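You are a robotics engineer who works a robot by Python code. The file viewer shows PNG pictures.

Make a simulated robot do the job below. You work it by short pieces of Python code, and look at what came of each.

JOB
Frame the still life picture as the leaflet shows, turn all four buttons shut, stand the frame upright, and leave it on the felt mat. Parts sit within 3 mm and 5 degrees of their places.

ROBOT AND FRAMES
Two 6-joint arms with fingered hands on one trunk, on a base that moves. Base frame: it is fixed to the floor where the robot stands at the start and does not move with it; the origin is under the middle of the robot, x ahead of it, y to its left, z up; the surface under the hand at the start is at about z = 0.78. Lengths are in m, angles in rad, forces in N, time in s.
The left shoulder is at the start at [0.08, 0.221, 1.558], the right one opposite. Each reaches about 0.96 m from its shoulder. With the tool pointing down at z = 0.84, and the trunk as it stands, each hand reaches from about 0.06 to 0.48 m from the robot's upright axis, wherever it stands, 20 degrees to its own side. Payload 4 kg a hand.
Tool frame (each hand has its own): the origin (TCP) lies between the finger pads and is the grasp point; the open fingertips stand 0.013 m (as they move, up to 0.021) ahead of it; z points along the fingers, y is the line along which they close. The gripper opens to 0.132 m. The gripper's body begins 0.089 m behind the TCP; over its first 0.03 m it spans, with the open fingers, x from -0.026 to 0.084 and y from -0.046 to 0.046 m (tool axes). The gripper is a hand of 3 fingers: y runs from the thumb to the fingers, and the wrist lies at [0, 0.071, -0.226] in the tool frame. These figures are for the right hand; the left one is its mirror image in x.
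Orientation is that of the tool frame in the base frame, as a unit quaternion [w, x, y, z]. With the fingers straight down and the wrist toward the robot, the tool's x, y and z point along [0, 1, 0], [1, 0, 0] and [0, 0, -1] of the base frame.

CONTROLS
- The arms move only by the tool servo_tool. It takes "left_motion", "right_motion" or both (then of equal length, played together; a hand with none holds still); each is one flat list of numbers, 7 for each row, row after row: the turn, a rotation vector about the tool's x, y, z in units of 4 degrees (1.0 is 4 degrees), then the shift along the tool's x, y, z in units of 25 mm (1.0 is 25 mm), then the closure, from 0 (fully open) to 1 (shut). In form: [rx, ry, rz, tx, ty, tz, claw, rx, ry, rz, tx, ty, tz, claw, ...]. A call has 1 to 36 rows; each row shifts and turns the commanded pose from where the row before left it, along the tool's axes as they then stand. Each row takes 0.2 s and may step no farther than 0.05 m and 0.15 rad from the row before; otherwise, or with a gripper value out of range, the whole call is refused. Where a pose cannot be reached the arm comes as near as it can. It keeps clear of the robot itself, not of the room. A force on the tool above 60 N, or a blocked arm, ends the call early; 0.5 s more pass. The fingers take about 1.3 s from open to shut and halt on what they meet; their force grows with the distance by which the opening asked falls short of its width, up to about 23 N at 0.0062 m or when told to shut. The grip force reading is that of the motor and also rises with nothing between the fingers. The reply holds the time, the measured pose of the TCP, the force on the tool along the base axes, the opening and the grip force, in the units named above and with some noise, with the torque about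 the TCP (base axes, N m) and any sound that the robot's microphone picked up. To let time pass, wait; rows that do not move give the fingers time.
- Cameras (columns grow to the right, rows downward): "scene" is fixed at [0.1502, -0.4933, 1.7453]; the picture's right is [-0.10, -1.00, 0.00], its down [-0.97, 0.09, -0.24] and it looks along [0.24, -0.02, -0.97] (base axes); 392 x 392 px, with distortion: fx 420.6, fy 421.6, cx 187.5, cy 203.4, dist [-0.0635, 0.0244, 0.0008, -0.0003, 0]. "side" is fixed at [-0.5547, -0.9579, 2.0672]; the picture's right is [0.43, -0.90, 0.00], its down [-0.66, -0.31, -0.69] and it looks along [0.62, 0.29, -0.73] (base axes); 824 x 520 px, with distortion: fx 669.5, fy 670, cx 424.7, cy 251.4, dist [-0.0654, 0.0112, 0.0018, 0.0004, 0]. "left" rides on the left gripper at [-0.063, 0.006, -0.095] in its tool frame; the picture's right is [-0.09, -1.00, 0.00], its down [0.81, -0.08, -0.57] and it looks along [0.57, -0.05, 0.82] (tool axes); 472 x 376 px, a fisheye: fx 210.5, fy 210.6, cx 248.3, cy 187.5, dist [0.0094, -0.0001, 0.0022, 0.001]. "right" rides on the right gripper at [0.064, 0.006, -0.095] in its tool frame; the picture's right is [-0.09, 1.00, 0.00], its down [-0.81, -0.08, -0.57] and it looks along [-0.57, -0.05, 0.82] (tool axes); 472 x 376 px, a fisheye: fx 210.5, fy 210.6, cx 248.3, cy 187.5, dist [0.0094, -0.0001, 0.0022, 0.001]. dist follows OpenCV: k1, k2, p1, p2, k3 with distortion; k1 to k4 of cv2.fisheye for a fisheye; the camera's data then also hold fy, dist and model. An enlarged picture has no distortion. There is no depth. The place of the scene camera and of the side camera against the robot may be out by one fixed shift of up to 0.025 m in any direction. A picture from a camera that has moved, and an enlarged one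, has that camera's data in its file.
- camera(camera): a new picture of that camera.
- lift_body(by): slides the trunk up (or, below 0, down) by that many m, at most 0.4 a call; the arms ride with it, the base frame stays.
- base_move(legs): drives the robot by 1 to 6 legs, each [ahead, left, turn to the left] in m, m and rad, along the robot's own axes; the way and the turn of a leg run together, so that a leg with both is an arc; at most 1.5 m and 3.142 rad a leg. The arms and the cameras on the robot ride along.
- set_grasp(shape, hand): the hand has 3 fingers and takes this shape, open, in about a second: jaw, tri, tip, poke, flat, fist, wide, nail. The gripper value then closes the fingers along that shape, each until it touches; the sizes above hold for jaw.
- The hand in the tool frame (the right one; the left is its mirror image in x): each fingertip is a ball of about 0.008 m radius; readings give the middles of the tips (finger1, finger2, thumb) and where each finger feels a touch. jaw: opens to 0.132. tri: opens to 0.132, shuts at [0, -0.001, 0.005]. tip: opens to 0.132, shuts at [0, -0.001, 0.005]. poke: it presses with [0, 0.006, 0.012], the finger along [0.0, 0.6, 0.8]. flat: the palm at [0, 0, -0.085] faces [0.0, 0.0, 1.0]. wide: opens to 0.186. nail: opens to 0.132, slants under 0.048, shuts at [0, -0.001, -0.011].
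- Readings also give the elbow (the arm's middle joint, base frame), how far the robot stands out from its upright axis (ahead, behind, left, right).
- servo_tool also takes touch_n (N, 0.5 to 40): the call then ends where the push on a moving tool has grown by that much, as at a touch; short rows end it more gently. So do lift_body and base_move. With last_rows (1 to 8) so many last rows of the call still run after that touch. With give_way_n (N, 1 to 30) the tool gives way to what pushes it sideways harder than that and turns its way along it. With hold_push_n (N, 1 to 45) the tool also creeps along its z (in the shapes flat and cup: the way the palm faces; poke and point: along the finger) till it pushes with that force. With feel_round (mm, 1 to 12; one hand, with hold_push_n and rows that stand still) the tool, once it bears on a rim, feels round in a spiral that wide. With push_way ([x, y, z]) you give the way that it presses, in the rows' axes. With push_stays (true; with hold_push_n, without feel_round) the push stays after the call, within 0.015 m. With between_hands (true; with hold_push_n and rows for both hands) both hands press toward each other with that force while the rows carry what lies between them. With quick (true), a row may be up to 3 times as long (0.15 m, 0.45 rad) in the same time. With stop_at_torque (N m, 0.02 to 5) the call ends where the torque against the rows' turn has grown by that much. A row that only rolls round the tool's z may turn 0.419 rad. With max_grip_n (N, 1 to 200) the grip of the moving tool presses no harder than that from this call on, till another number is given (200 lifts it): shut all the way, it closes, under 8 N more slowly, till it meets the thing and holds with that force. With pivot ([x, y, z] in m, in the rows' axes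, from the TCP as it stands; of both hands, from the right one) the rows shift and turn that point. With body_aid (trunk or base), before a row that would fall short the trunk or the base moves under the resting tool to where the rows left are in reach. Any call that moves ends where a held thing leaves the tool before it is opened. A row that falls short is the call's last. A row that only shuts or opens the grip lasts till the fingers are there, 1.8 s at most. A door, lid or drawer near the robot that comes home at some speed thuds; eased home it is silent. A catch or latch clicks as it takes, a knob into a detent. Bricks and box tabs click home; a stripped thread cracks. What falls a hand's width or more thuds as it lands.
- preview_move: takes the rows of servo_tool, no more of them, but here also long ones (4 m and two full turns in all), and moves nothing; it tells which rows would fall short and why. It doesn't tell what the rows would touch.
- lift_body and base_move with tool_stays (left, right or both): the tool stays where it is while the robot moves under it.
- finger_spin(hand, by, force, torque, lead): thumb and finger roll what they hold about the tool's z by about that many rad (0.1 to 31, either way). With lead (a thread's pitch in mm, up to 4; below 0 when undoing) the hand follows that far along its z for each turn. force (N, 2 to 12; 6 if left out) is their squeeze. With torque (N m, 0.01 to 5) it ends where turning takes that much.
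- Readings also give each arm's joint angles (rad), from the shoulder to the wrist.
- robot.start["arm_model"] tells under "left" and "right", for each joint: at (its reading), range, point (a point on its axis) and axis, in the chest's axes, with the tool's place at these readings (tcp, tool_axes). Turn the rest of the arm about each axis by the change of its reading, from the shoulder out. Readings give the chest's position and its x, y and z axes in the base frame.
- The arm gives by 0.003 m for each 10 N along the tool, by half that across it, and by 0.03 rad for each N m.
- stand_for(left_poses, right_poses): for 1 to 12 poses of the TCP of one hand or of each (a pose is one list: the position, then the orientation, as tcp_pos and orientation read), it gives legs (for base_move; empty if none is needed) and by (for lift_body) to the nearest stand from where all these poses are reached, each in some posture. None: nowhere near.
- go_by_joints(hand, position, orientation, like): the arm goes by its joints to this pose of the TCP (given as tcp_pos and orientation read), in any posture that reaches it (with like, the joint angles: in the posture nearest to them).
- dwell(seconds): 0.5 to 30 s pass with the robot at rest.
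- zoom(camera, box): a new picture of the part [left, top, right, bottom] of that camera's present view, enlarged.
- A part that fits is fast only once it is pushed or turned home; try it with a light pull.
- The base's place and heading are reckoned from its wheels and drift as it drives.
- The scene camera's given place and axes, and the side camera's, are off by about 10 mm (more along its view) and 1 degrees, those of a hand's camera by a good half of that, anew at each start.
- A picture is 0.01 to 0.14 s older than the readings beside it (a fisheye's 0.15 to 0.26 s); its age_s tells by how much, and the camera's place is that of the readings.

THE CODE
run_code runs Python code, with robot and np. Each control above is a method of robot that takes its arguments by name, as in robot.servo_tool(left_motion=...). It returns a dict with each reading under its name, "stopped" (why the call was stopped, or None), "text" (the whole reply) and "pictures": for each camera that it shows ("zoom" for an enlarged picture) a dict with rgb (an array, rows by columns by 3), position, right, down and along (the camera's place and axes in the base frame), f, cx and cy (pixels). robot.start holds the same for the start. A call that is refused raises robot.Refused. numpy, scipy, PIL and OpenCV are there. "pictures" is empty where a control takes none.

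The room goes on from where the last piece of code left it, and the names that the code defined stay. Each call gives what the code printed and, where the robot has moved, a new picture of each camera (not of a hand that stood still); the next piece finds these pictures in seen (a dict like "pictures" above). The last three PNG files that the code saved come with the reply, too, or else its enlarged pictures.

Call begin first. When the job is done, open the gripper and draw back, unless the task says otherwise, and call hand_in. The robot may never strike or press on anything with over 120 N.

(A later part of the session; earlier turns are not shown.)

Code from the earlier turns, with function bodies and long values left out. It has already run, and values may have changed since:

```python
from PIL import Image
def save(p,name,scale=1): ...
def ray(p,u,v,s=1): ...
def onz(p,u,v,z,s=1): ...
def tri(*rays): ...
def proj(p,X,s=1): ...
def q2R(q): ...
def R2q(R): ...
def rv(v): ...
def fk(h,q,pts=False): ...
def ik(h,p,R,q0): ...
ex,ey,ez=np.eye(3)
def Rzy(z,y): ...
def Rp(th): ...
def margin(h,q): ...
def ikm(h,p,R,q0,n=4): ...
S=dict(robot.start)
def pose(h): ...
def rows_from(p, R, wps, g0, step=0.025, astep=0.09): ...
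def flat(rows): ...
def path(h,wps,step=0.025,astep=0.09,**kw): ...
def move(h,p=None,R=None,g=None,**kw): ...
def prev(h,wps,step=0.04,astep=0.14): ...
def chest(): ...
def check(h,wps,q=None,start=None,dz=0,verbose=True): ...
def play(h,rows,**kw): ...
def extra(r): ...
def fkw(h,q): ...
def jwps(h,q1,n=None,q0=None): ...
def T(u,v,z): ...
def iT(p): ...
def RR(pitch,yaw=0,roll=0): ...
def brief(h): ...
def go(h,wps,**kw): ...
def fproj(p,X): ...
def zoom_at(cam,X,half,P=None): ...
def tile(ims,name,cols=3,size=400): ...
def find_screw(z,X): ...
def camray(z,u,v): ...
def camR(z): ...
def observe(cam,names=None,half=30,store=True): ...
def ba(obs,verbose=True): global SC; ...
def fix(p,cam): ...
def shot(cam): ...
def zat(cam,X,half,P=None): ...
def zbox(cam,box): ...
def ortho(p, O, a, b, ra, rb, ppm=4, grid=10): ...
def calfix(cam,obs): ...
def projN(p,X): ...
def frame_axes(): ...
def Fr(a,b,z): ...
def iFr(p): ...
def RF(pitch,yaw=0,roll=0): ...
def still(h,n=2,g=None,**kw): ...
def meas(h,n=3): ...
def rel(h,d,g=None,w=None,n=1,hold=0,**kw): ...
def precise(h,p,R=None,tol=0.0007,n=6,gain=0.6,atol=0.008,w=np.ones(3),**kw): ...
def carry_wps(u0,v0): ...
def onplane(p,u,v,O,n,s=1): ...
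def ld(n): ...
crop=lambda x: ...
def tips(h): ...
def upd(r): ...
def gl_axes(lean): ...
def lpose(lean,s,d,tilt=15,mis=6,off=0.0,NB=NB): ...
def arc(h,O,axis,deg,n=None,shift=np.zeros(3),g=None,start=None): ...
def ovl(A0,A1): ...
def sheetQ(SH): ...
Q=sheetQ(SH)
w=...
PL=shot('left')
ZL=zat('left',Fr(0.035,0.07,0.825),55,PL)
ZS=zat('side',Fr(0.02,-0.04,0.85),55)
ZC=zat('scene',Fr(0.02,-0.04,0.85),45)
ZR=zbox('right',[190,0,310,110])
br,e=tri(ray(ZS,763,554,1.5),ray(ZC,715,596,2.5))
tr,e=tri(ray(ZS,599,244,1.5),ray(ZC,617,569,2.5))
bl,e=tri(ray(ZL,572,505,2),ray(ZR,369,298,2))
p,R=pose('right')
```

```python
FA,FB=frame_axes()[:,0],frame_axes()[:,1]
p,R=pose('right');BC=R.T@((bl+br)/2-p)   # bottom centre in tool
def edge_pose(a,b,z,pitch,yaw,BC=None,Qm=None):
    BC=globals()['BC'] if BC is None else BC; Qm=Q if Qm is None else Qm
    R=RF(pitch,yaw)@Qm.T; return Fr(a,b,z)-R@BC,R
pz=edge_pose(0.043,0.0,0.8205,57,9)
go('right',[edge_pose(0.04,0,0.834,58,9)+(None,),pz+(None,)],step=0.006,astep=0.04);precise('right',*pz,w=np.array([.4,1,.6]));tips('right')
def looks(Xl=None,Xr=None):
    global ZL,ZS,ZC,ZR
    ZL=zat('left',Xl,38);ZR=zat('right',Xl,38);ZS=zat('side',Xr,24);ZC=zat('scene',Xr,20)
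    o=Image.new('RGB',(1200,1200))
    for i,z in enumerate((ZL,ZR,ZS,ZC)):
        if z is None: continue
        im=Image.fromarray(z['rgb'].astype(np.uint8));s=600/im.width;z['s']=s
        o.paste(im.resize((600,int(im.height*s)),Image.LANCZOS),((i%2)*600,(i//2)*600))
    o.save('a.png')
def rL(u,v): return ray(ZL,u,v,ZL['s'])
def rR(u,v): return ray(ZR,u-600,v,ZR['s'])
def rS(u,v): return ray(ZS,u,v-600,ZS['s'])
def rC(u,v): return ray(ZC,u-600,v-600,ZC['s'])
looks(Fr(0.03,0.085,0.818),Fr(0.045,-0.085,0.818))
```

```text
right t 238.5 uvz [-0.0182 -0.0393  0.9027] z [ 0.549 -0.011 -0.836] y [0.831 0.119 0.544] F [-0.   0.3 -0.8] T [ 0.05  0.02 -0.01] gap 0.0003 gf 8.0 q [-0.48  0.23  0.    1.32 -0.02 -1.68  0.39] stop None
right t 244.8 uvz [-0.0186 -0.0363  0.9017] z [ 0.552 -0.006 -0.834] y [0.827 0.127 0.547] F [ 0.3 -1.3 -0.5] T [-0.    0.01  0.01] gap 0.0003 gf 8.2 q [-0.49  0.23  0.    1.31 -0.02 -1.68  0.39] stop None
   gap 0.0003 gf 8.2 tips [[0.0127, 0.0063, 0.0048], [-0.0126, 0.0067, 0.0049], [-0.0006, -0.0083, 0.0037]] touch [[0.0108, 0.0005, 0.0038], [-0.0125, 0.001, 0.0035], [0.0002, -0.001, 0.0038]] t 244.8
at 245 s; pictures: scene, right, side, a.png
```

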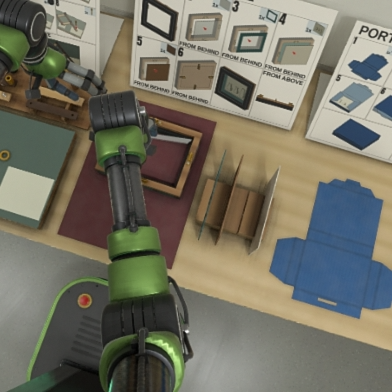

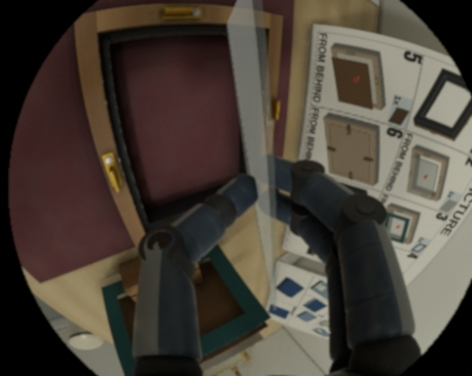

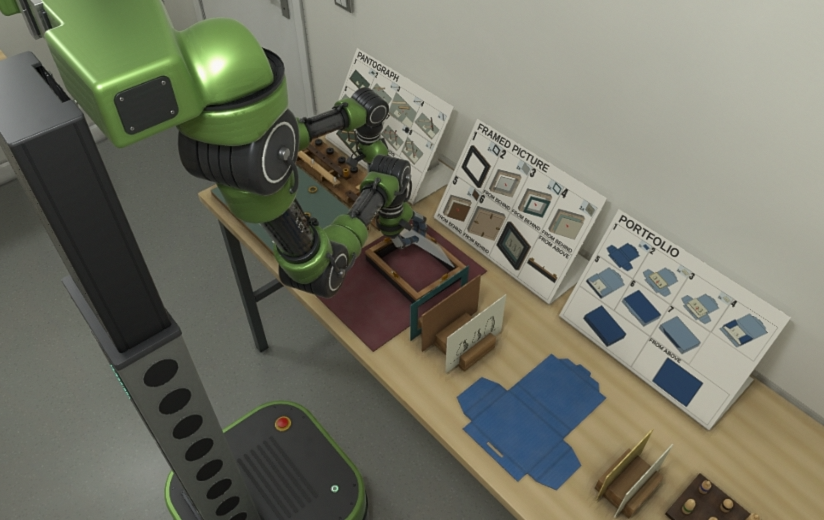

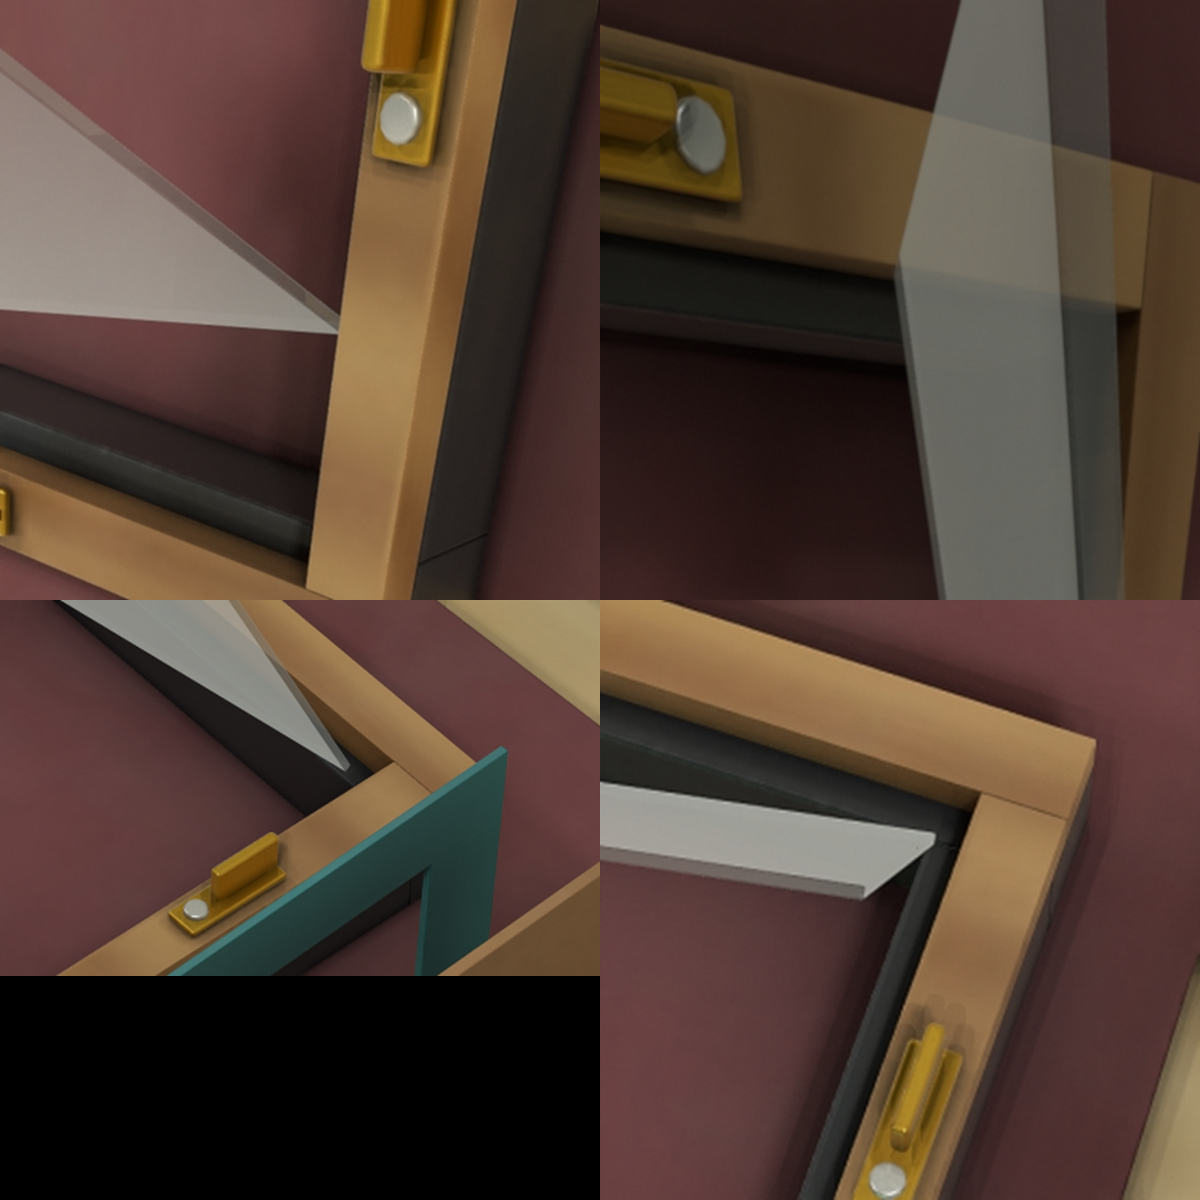

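```python
x,e=tri(rS(347,768),rC(935,837));print('BR',iFr(x),e)
x,e=tri(rL(352,332),rR(899,260));print('BL',iFr(x),e)
def oz(r,z): o,d=r;return o+d*(z-o[2])/d[2]
print('L cam rail edge',iFr(oz(rL(340,327),0.8165)),'R cam rail edge',iFr(oz(rR(895,277),0.8165)),iFr(oz(rR(899,260),0.8165)),iFr(ZR['position']),iFr(ZL['position']))
z1=zat('left',Fr(0.027,0.09,0.8165),14);z2=zat('right',Fr(0.027,0.09,0.8165),14)
tile([z1['rgb'],z2['rgb']],'a.png',cols=2,size=600);print(iFr(pose('right')[0]+pose('right')[1]@BC))
```

```text
BR [ 0.0568 -0.0864  0.819 ] [0.0, 0.0]
BL [0.0286 0.0916 0.8151] [0.0001, 0.0001]
L cam rail edge [0.0279 0.0904 0.8165] R cam rail edge [0.0273 0.0896 0.8165] [0.0279 0.0913 0.8165] [-0.0548  0.0658  0.9731] [-0.0161  0.2056  0.9925]
[0.043  0.0003 0.8204]
at 245 s; pictures: a.png
```

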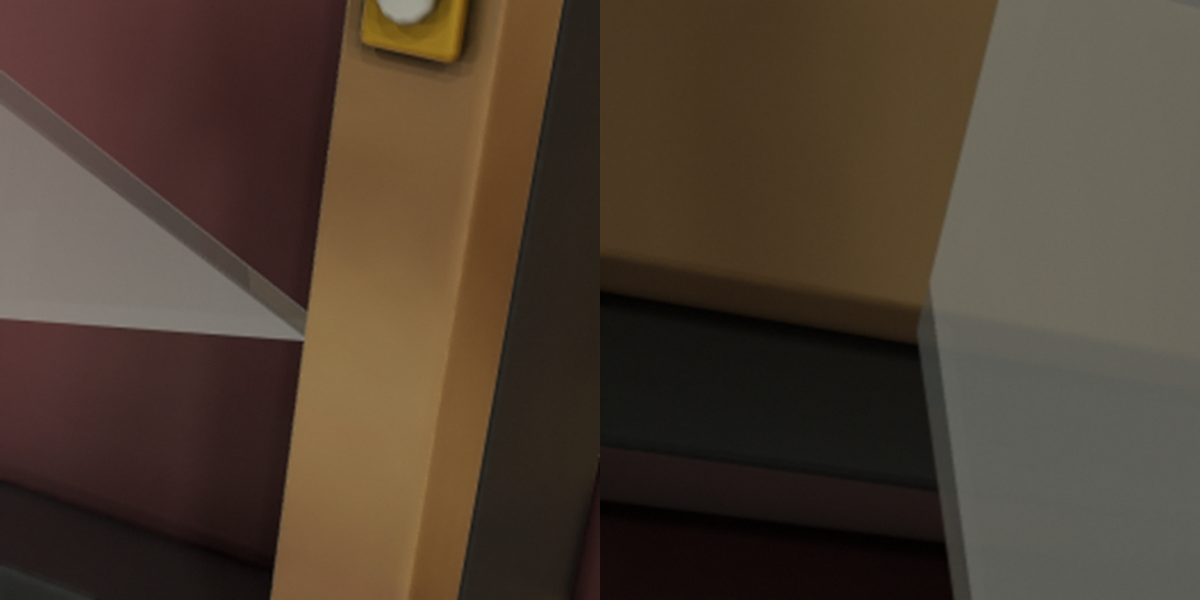

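```python
rel('right',-FB*0.0015-ez*0.002,n=2,w=FA*0.012,touch_n=2.0)
rel('right',-ez*0.007,n=4,touch_n=1.5);still('right',3);brief('right');tips('right');print(S.get('right_mean force'),iFr(pose('right')[0]+pose('right')[1]@BC))
looks(Fr(0.03,0.085,0.812),Fr(0.045,-0.085,0.812))
```

```text
NOTE ["stopped in row 4 (right hand): the force on the tool changed by as much as was asked; the commanded pose now lies on the row's line, as far along as the tool got"]
STOPPED stopped in row 4 (right hand): the force on the tool changed by as much as was asked; the commanded pose now lies on the row's line, as far along as the tool got
right t 247.9 uvz [-0.0168 -0.0385  0.8929] z [ 0.545  0.001 -0.838] y [0.833 0.112 0.542] F [ 0.3  0.6 -0.4] T [-0.03 -0.01 -0.01] gap 0.0003 gf 8.0 q [-0.48  0.23  0.    1.28 -0.01 -1.65  0.39] stop None
   gap 0.0003 gf 8.0 tips [[0.0127, 0.0063, 0.0048], [-0.0126, 0.0067, 0.0049], [-0.0006, -0.0083, 0.0037]] touch [[0.0118, -0.0001, 0.005], [-0.0118, 0.0013, 0.0046], [-0.0007, -0.0009, 0.0042]] t 247.9
[-0.12, -0.48, -0.25] [ 0.0442 -0.0011  0.8114]
at 248 s; pictures: scene, right, side, a.png
```

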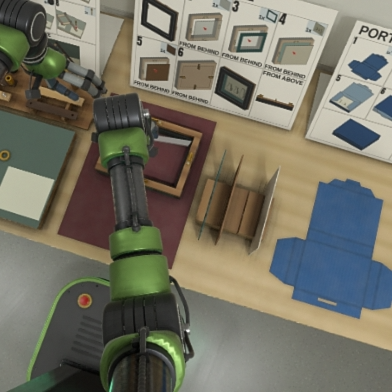

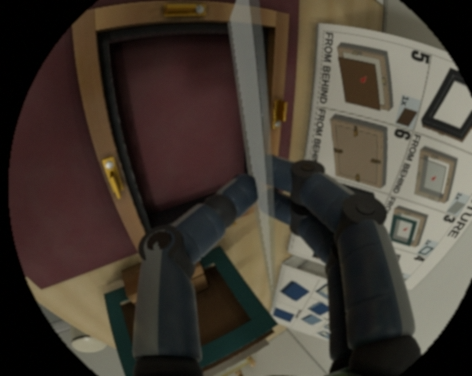

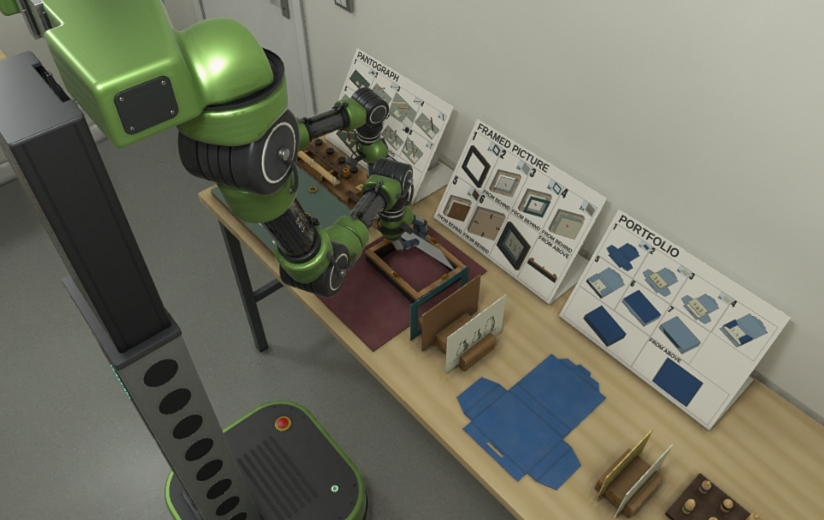

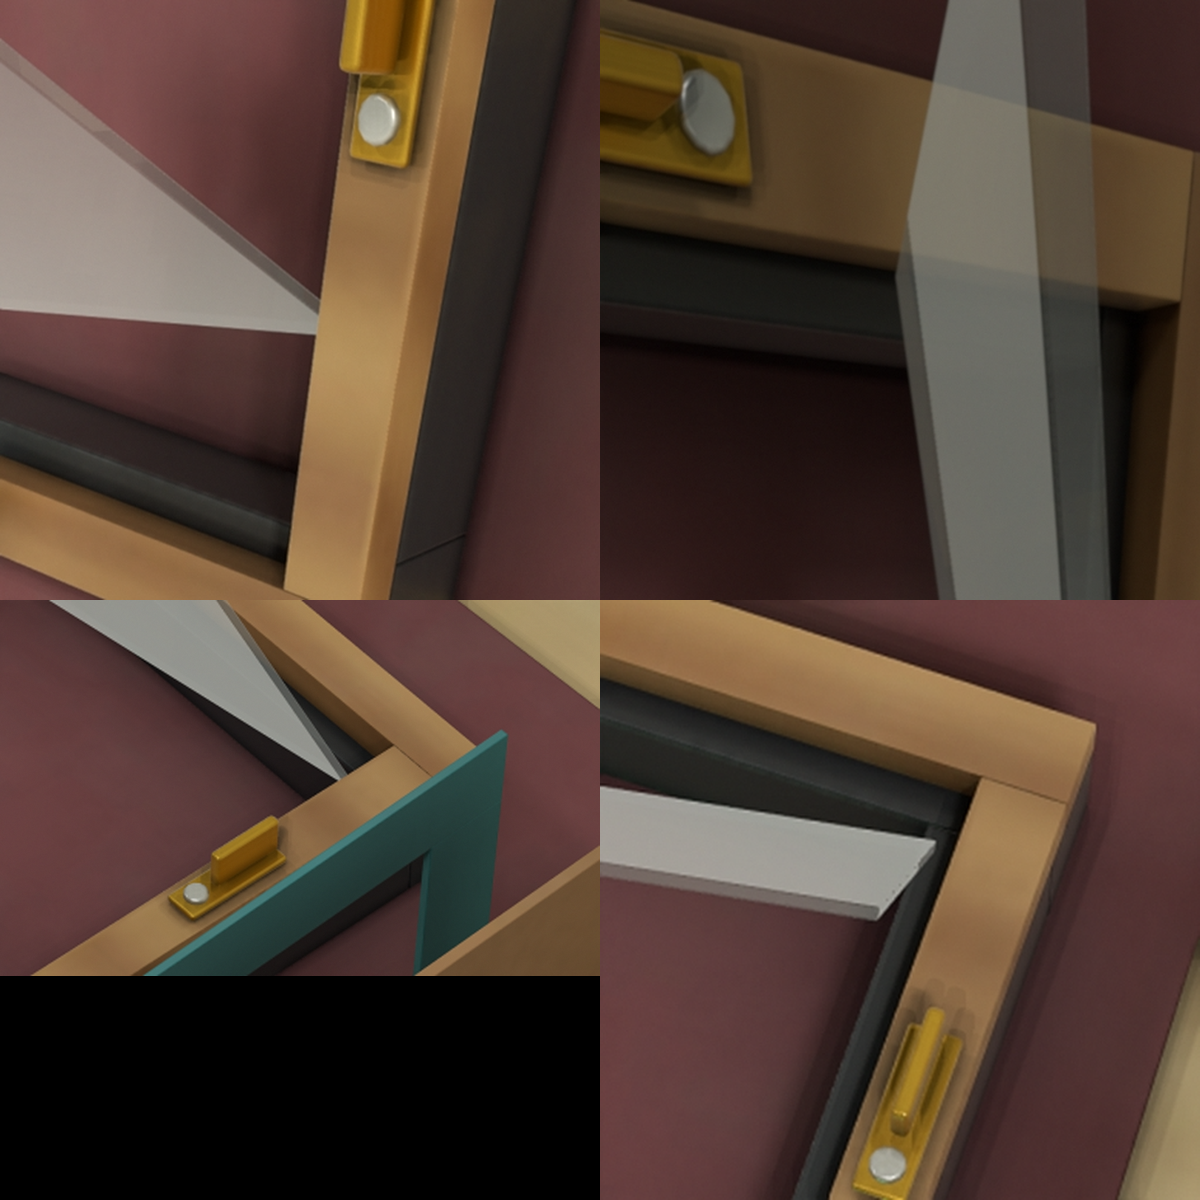

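```python
p,R=pose('right');cur=p+R@BC+FB*0.0022-ez*0.0035;BC=R.T@(cur-p);print(iFr(cur))
def edge_now():
    p,R=pose('right');return p+R@BC
w=arc('right',cur,ez,-8,n=6,shift=FA*0.016-FB*0.0009+ez*0.0003)
path('right',w,touch_n=2.5);still('right',3);brief('right');tips('right');print(S.get('right_mean force'),iFr(edge_now()))
looks(Fr(0.05,0.085,0.812),Fr(0.05,-0.085,0.812))
```

```text
[0.0442 0.0011 0.8079]
NOTE ["stopped in row 3 (right hand): the force on the tool changed by as much as was asked; the commanded pose now lies on the row's line, as far along as the tool got"]
STOPPED stopped in row 3 (right hand): the force on the tool changed by as much as was asked; the commanded pose now lies on the row's line, as far along as the tool got
right t 249.7 uvz [-0.0157 -0.0366  0.892 ] z [ 0.546 -0.026 -0.837] y [0.836 0.079 0.543] F [-1.1  0.3 -0.7] T [-0.   -0.02  0.01] gap 0.0003 gf 8.0 q [-0.48  0.25  0.    1.26 -0.   -1.64  0.44] stop None
   gap 0.0003 gf 8.0 tips [[0.0123, 0.0077, 0.0052], [-0.0126, 0.0067, 0.0049], [-0.0006, -0.0083, 0.0037]] touch [[0.0111, 0.0009, 0.0042], [-0.0121, 0.0008, 0.0044], [0.0002, -0.0004, 0.0045]] t 249.7
[0.26, -0.22, -0.38] [0.0457 0.0008 0.807 ]
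at 250 s; pictures: scene, right, side, a.png
```

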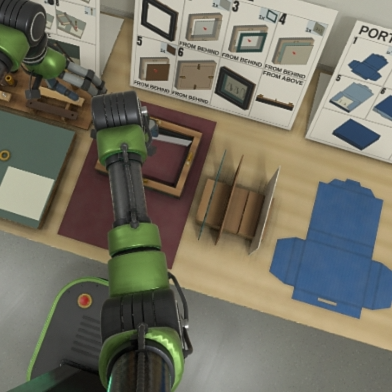

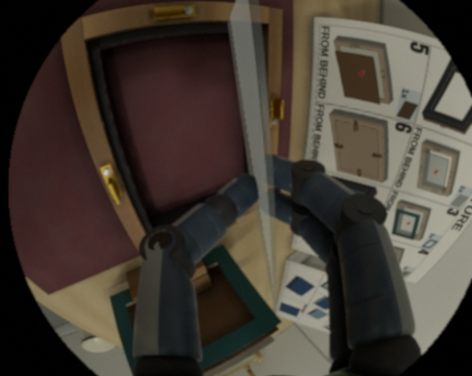

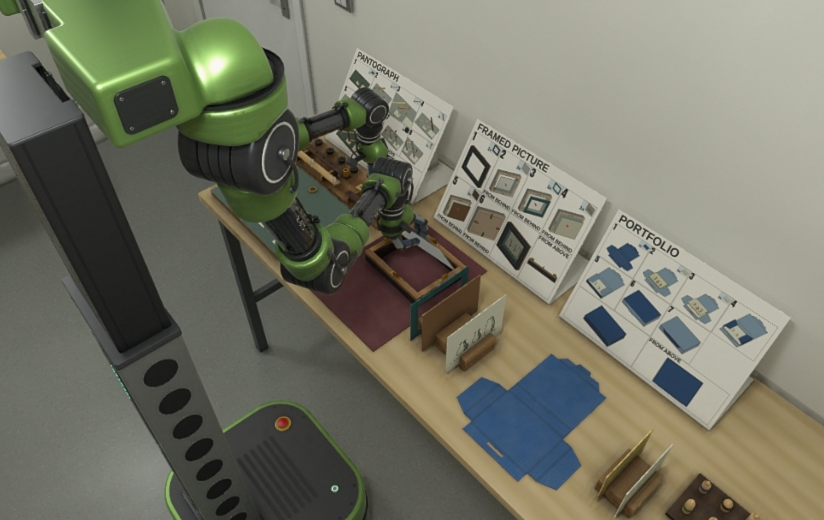

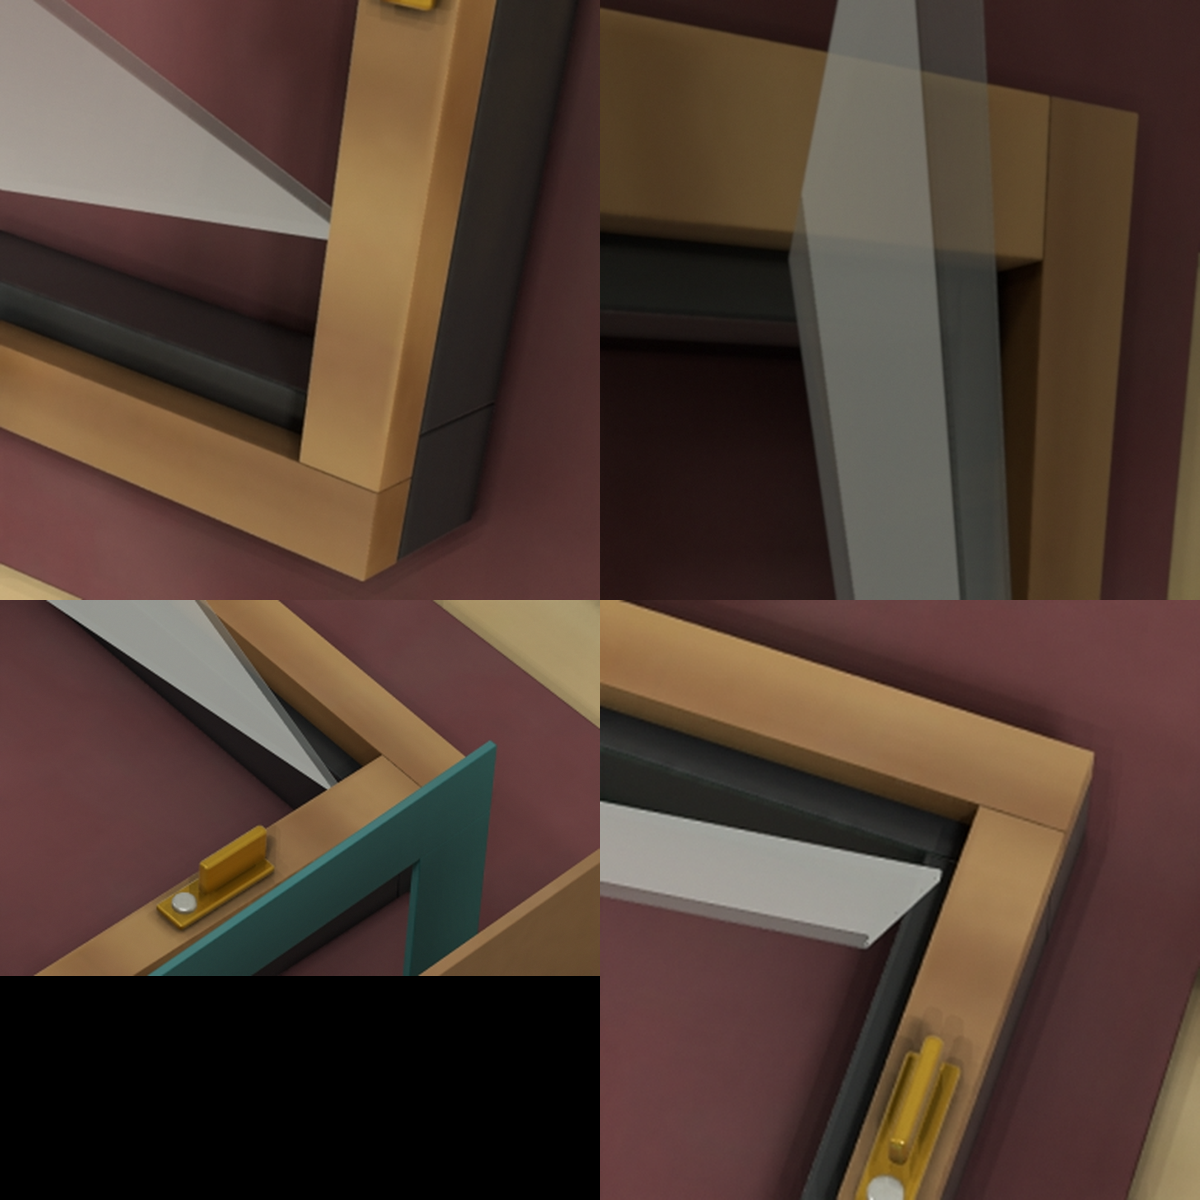

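```python
rel('right',ez*0.0025,n=1)
p,R=pose('right');yaw_now=np.degrees(np.arctan2(-(R@Q)[:,0]@FA,(R@Q)[:,0]@FB));print('yaw',yaw_now,iFr(edge_now()))
cur=edge_now();tgt=Fr(0.061,0.0,0.8095)
path('right',arc('right',cur,ez,-yaw_now,n=7,shift=tgt-cur),touch_n=3.5);still('right',3);brief('right');tips('right');print(S.get('right_mean force'),iFr(edge_now()))
looks(Fr(0.055,0.085,0.812),Fr(0.055,-0.085,0.812))
```

```text
yaw 6.349499405099261 [0.0457 0.0006 0.8103]
right t 253.0 uvz [ 0.0005 -0.0345  0.8961] z [ 0.541 -0.081 -0.837] y [ 0.839 -0.012  0.543] F [0.2 0.2 1. ] T [0.02 0.01 0.01] gap 0.0003 gf 8.0 q [-0.49  0.3   0.    1.19  0.01 -1.63  0.55] stop None
   gap 0.0003 gf 8.0 tips [[0.0123, 0.0077, 0.0052], [-0.0126, 0.0067, 0.0049], [-0.0006, -0.0083, 0.0037]] touch [[0.0108, 0.0009, 0.004], [-0.0122, 0.0015, 0.0044], [0.0002, -0.0016, 0.0057]] t 253.0
[0.0, 0.33, -0.66] [ 0.0622 -0.001   0.8111]
at 253 s; pictures: scene, right, side, a.png
```

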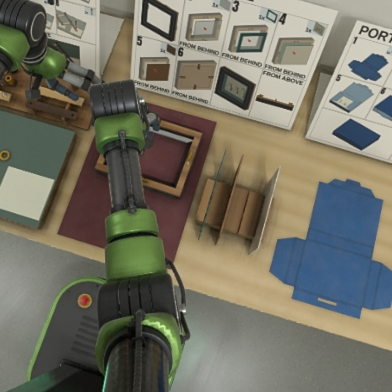

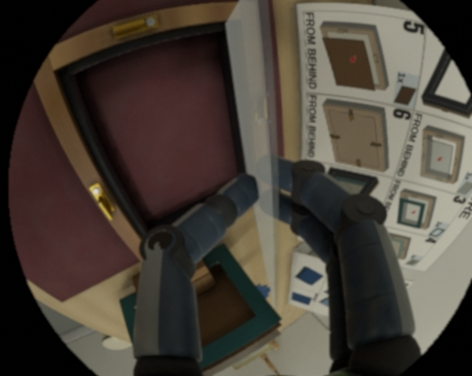

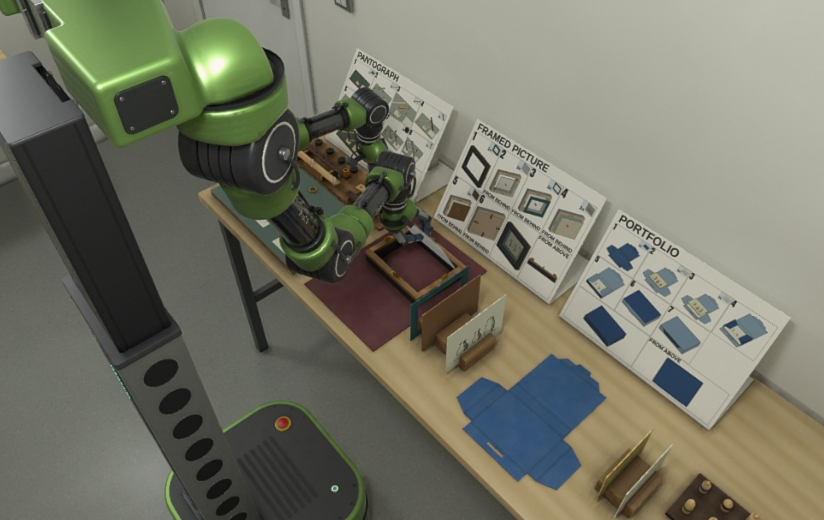

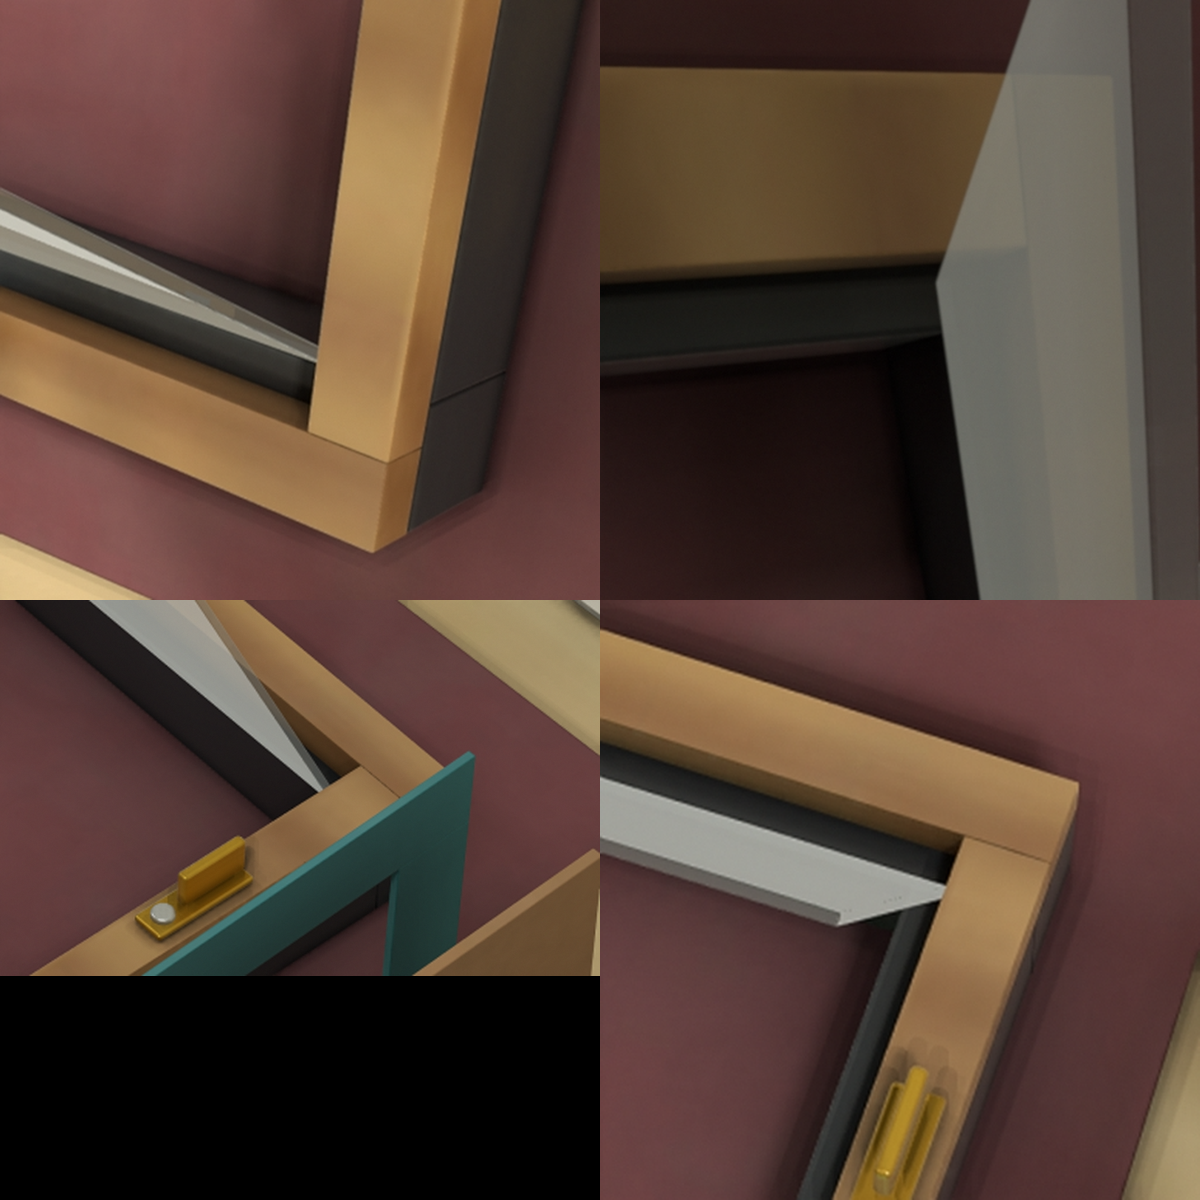

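```python
cur=edge_now()
path('right',arc('right',cur,FB,-4,n=4,shift=Fr(0.0685,0.0,0.8090)-cur),touch_n=3.5);brief('right');print(iFr(edge_now()))
cur=edge_now()
path('right',arc('right',cur,FB,-7,n=5,shift=Fr(0.0695,0.0,0.8085)-cur),touch_n=3.5);still('right',3);brief('right');tips('right');print(S.get('right_mean force'),iFr(edge_now()))
looks(Fr(0.055,0.085,0.812),Fr(0.055,-0.085,0.812))
```

```text
right t 254.2 uvz [-0.0016 -0.0331  0.8902] z [ 0.595 -0.086 -0.799] y [ 0.801 -0.02   0.598] F [-0.5  1.1 -1.4] T [-0.02 -0.02  0.02] gap 0.0003 gf 7.8 q [-0.5   0.27  0.    1.21 -0.02 -1.55  0.57] stop None
[ 0.0656 -0.      0.8083]
NOTE ["stopped in row 5 (right hand): the force on the tool changed by as much as was asked; the commanded pose now lies on the row's line, as far along as the tool got"]
STOPPED stopped in row 5 (right hand): the force on the tool changed by as much as was asked; the commanded pose now lies on the row's line, as far along as the tool got
right t 256.4 uvz [-0.0048 -0.0332  0.8882] z [ 0.674 -0.084 -0.734] y [ 0.736 -0.02   0.677] F [-0.6 -0.7  2. ] T [-0.01  0.01 -0.04] gap 0.0003 gf 7.9 q [-0.53  0.21  0.    1.26 -0.07 -1.45  0.61] stop None
   gap 0.0003 gf 7.9 tips [[0.0123, 0.0077, 0.0052], [-0.0126, 0.0067, 0.0049], [-0.0006, -0.0083, 0.0037]] touch [[0.0109, 0.0003, 0.0046], [-0.0115, 0.0014, 0.0039], [-0.0002, -0.0009, 0.0058]] t 256.4
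[-1.58, 0.04, 1.66] [0.0706 0.0002 0.8116]
at 256 s; pictures: scene, right, side, a.png
```

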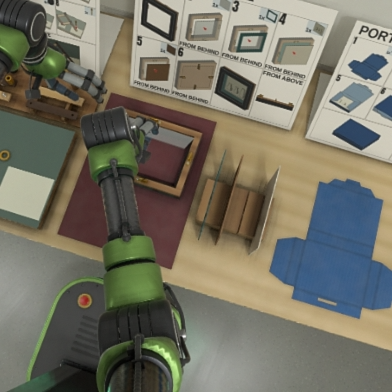

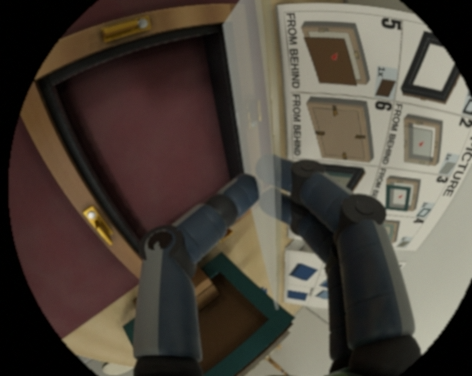

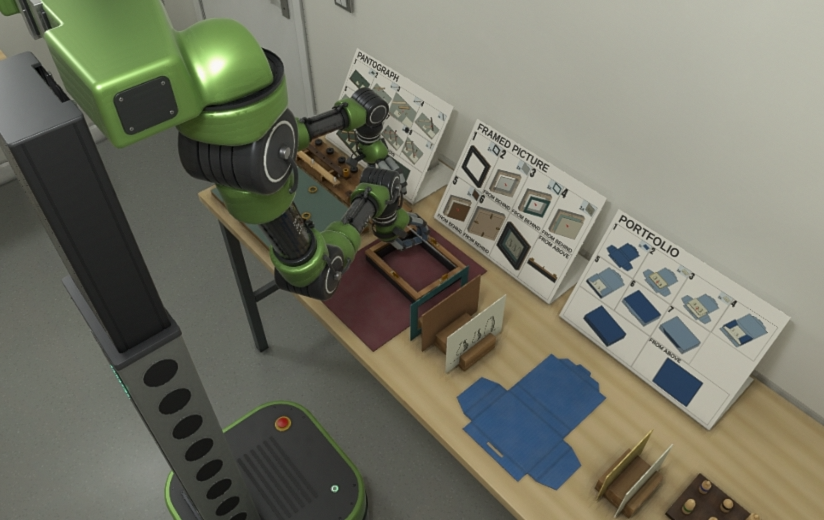

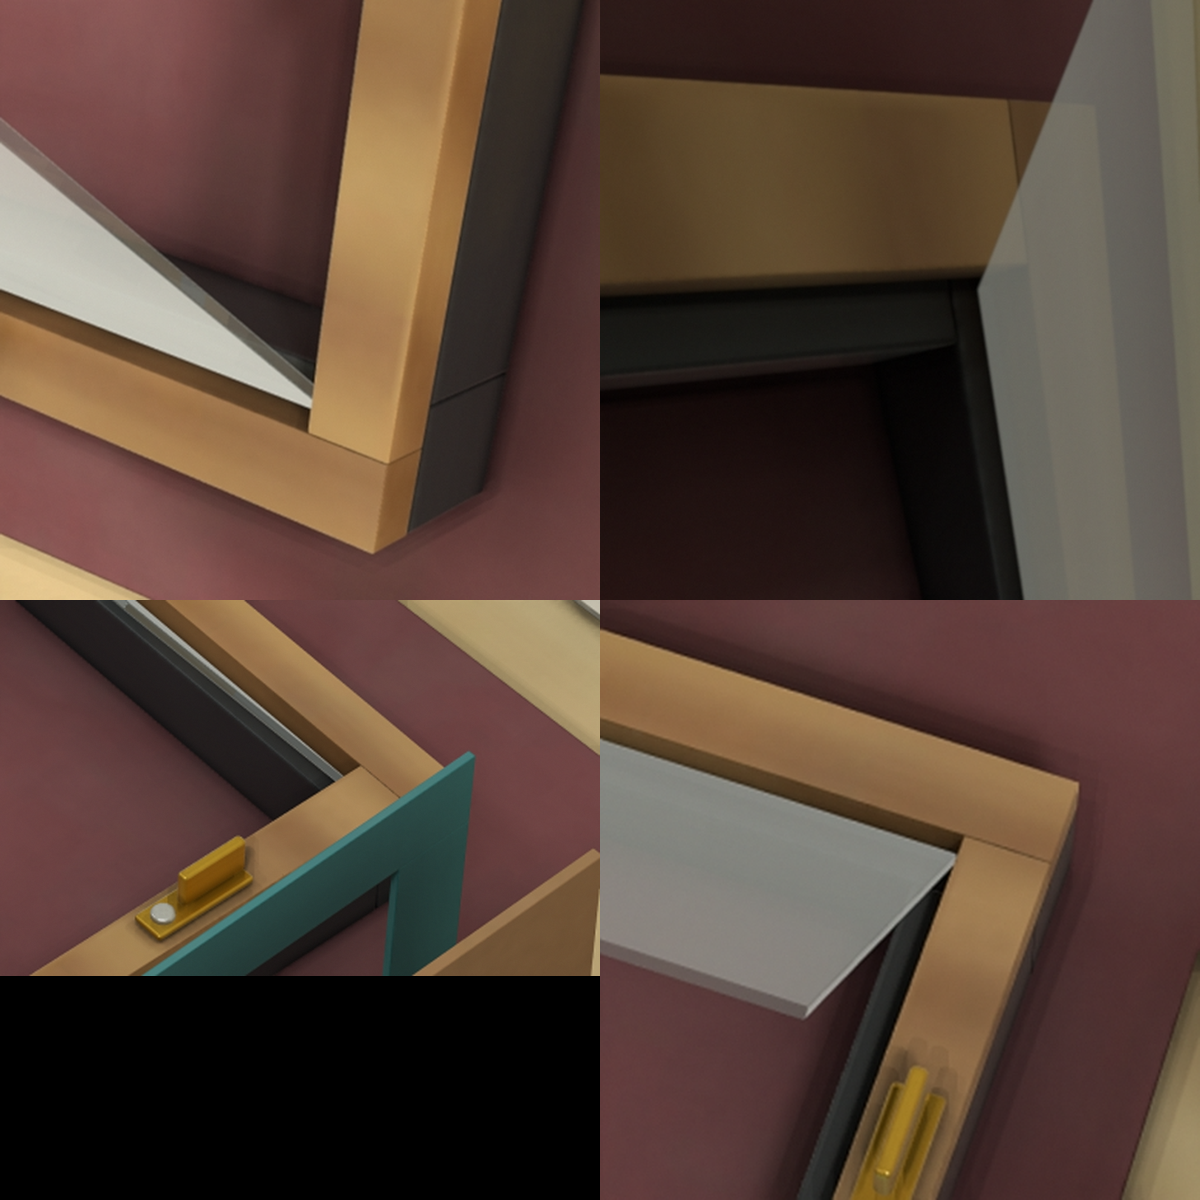

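```python
def thumb_pose(theta,s,b,pitch,zl=0.8065,ty=-0.012,yaw=0,dn=0.0,ah=0.066):
    t=np.radians(theta); H=Fr(ah,b,zl); e=-np.cos(t)*FA+np.sin(t)*ez; n=np.sin(t)*FA+np.cos(t)*ez
    c=H+s*e-(0.0078+dn)*n; R=RF(pitch,yaw)
    return c-R@np.array([0,ty,0.004]),R
def thumb_now(zl=0.8065,ah=0.066):
    p,R=pose('right');c=iFr(p+R@np.array(S['right_fingertips'][2]));da=ah-c[0];dz=c[2]-zl;L=np.hypot(da,dz)
    print('thumb',c,'theta',round(np.degrees(np.arctan2(dz,da)+np.arcsin(0.0078/L)),1),'s',round(np.sqrt(L*L-0.0078**2),4))
thumb_now()
still('right',1,g=0.945);still('right',2);tips('right');brief('right');thumb_now()
go('right',[thumb_pose(50,0.108,0.01,48)+(None,),thumb_pose(48,0.120,0.022,50)+(None,)],step=0.004,astep=0.03);still('right',2);tips('right');thumb_now()
looks(Fr(0.055,0.085,0.812),Fr(0.055,-0.085,0.812))
z=zat('side',pose('right')[0],45);save(z,'b.png')
```

```text
thumb [ 0.0106 -0.0014  0.8799] theta 57.8 s 0.0916
   gap 0.005 gf 0.1 tips [[0.0119, 0.0102, 0.0065], [-0.0119, 0.0114, 0.0063], [-0.0004, -0.0121, 0.0042]] touch None t 257.9
right t 257.9 uvz [-0.0044 -0.0333  0.8863] z [ 0.674 -0.084 -0.734] y [ 0.736 -0.02   0.677] F [-0.7 -1.2  0.7] T [ 0.   -0.01  0.03] gap 0.005 gf 0.1 q [-0.53  0.21  0.    1.25 -0.07 -1.45  0.61] stop None
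thumb [ 0.0085 -0.0013  0.875 ] theta 55.0 s 0.0891
right t 260.6 uvz [-0.032 -0.01   0.903] z [ 0.642 -0.008 -0.767] y [ 0.767 -0.006  0.642] F [-0.7 -0.5  0.3] T [0.   0.   0.01] gap 0.005 gf 0.0 q [-0.56  0.16  0.    1.38 -0.   -1.54  0.58] stop None
   gap 0.005 gf 0.0 tips [[0.0119, 0.0102, 0.0065], [-0.0119, 0.0114, 0.0063], [-0.0004, -0.0121, 0.0042]] touch None t 261.1
thumb [-0.02    0.0217  0.892 ] theta 48.5 s 0.1211
at 261 s; pictures: scene, right, side, a.png, b.png
```

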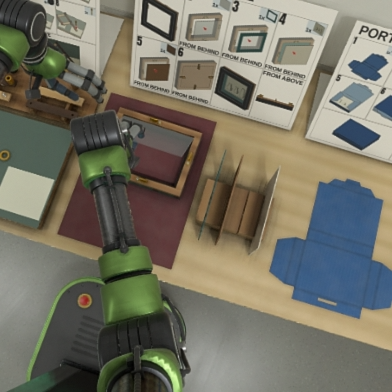

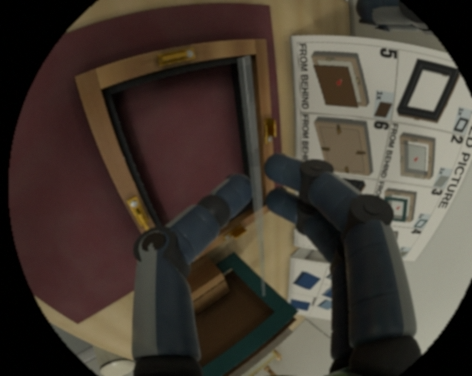

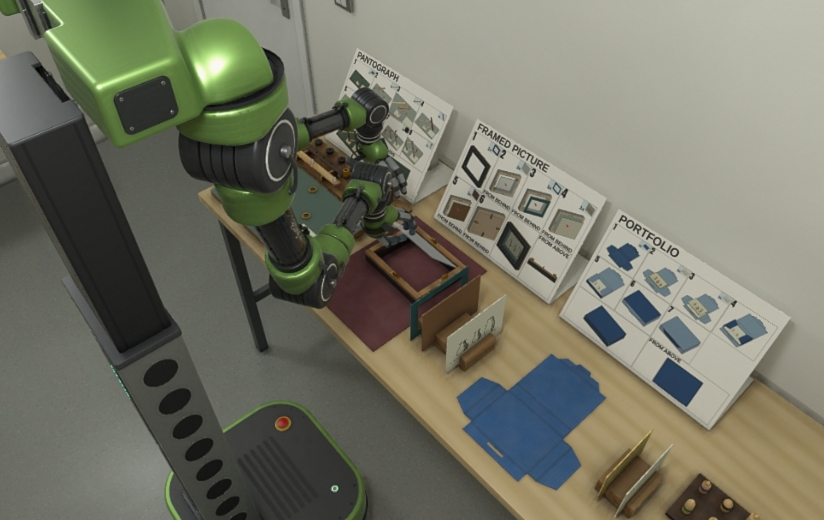

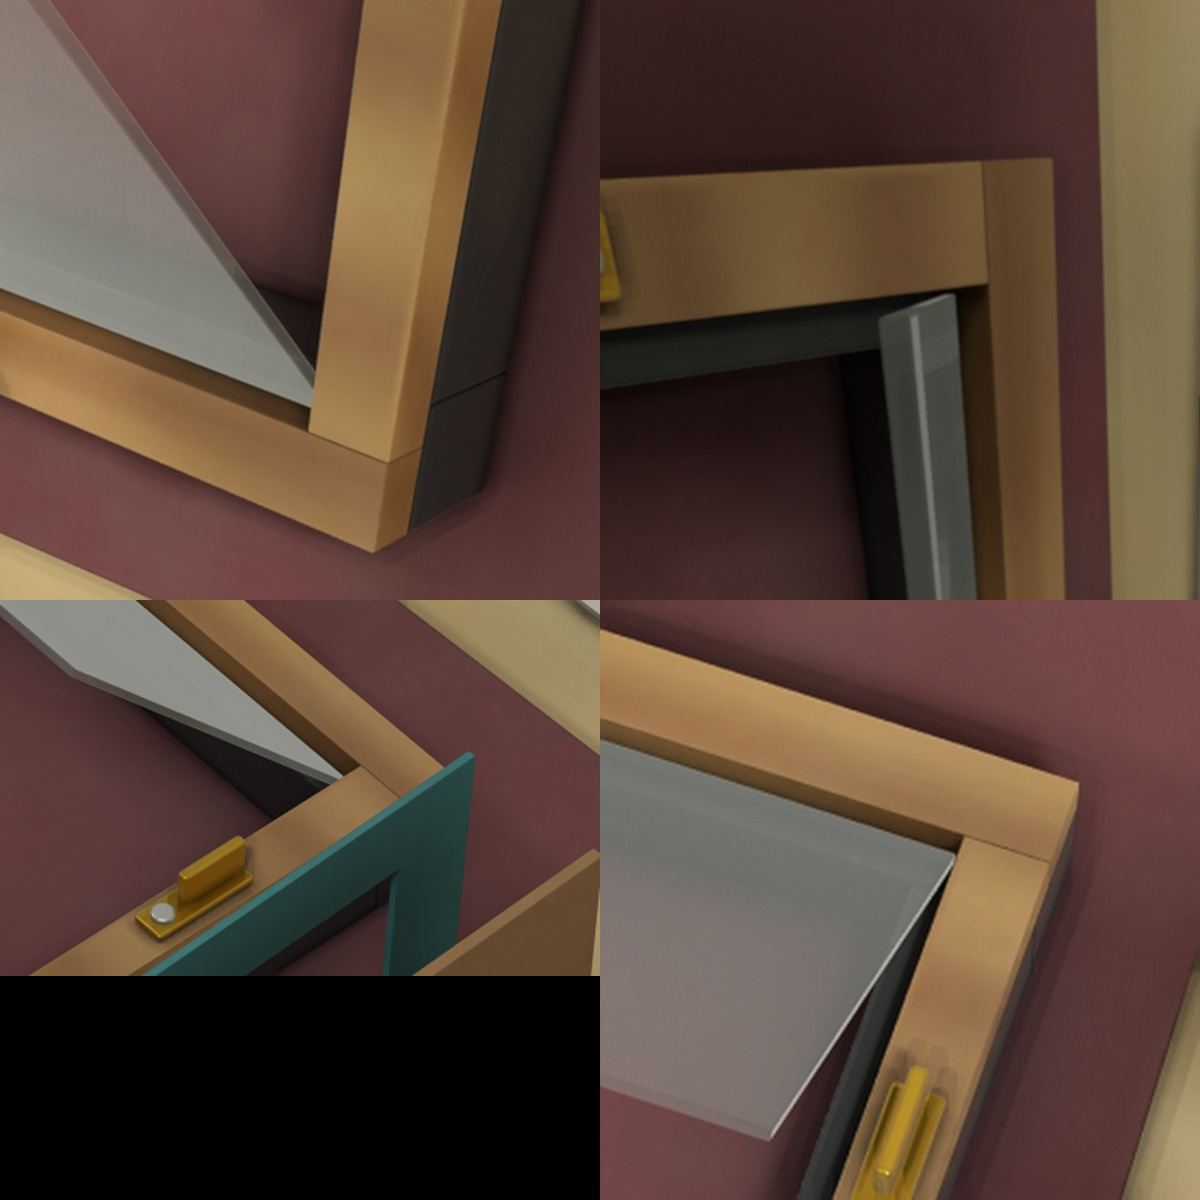

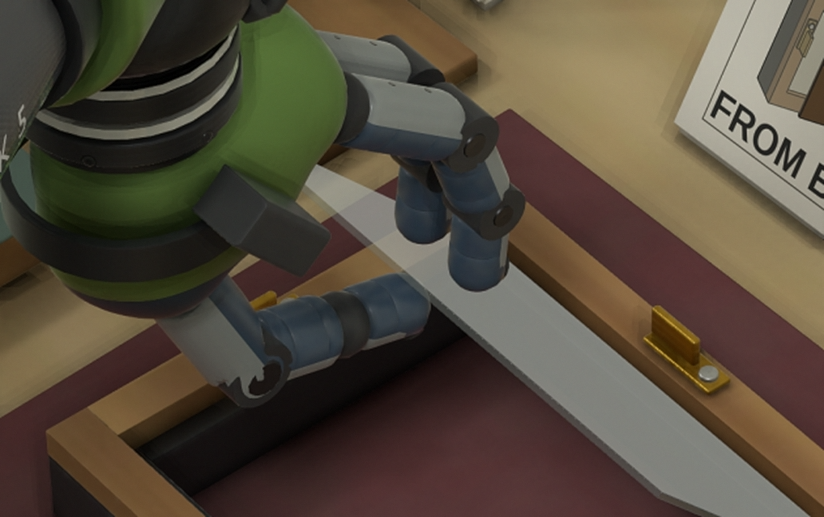

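```python
w=[thumb_pose(th,0.120,0.022,np.interp(th,[17,48],[42,50]))+(None,) for th in np.linspace(46,18,15)]
go('right',w,step=0.006,astep=0.03);still('right',2);tips('right');thumb_now()
looks(Fr(0.055,0.085,0.812),Fr(0.055,-0.085,0.812))
z=zat('side',pose('right')[0]-FA*0.02,45);save(z,'b.png')
z=zbox('right',[110,60,330,280]);save(z,'c.png',1.6)
```

```text
right t 264.6 uvz [-0.0634 -0.0111  0.8482] z [ 0.74  -0.011 -0.672] y [ 0.672 -0.012  0.74 ] F [-0.2 -0.4 -1.2] T [0.01 0.04 0.  ] gap 0.0051 gf 0.1 q [-0.65  0.07  0.    1.29 -0.09 -1.25  0.69] stop None
   gap 0.0051 gf 0.1 tips [[0.0119, 0.0102, 0.0065], [-0.0119, 0.0114, 0.0063], [-0.0004, -0.0121, 0.0042]] touch None t 265.1
thumb [-0.0498  0.02    0.8362] theta 18.1 s 0.1193
at 265 s; pictures: scene, right, side, a.png, b.png, c.png
```

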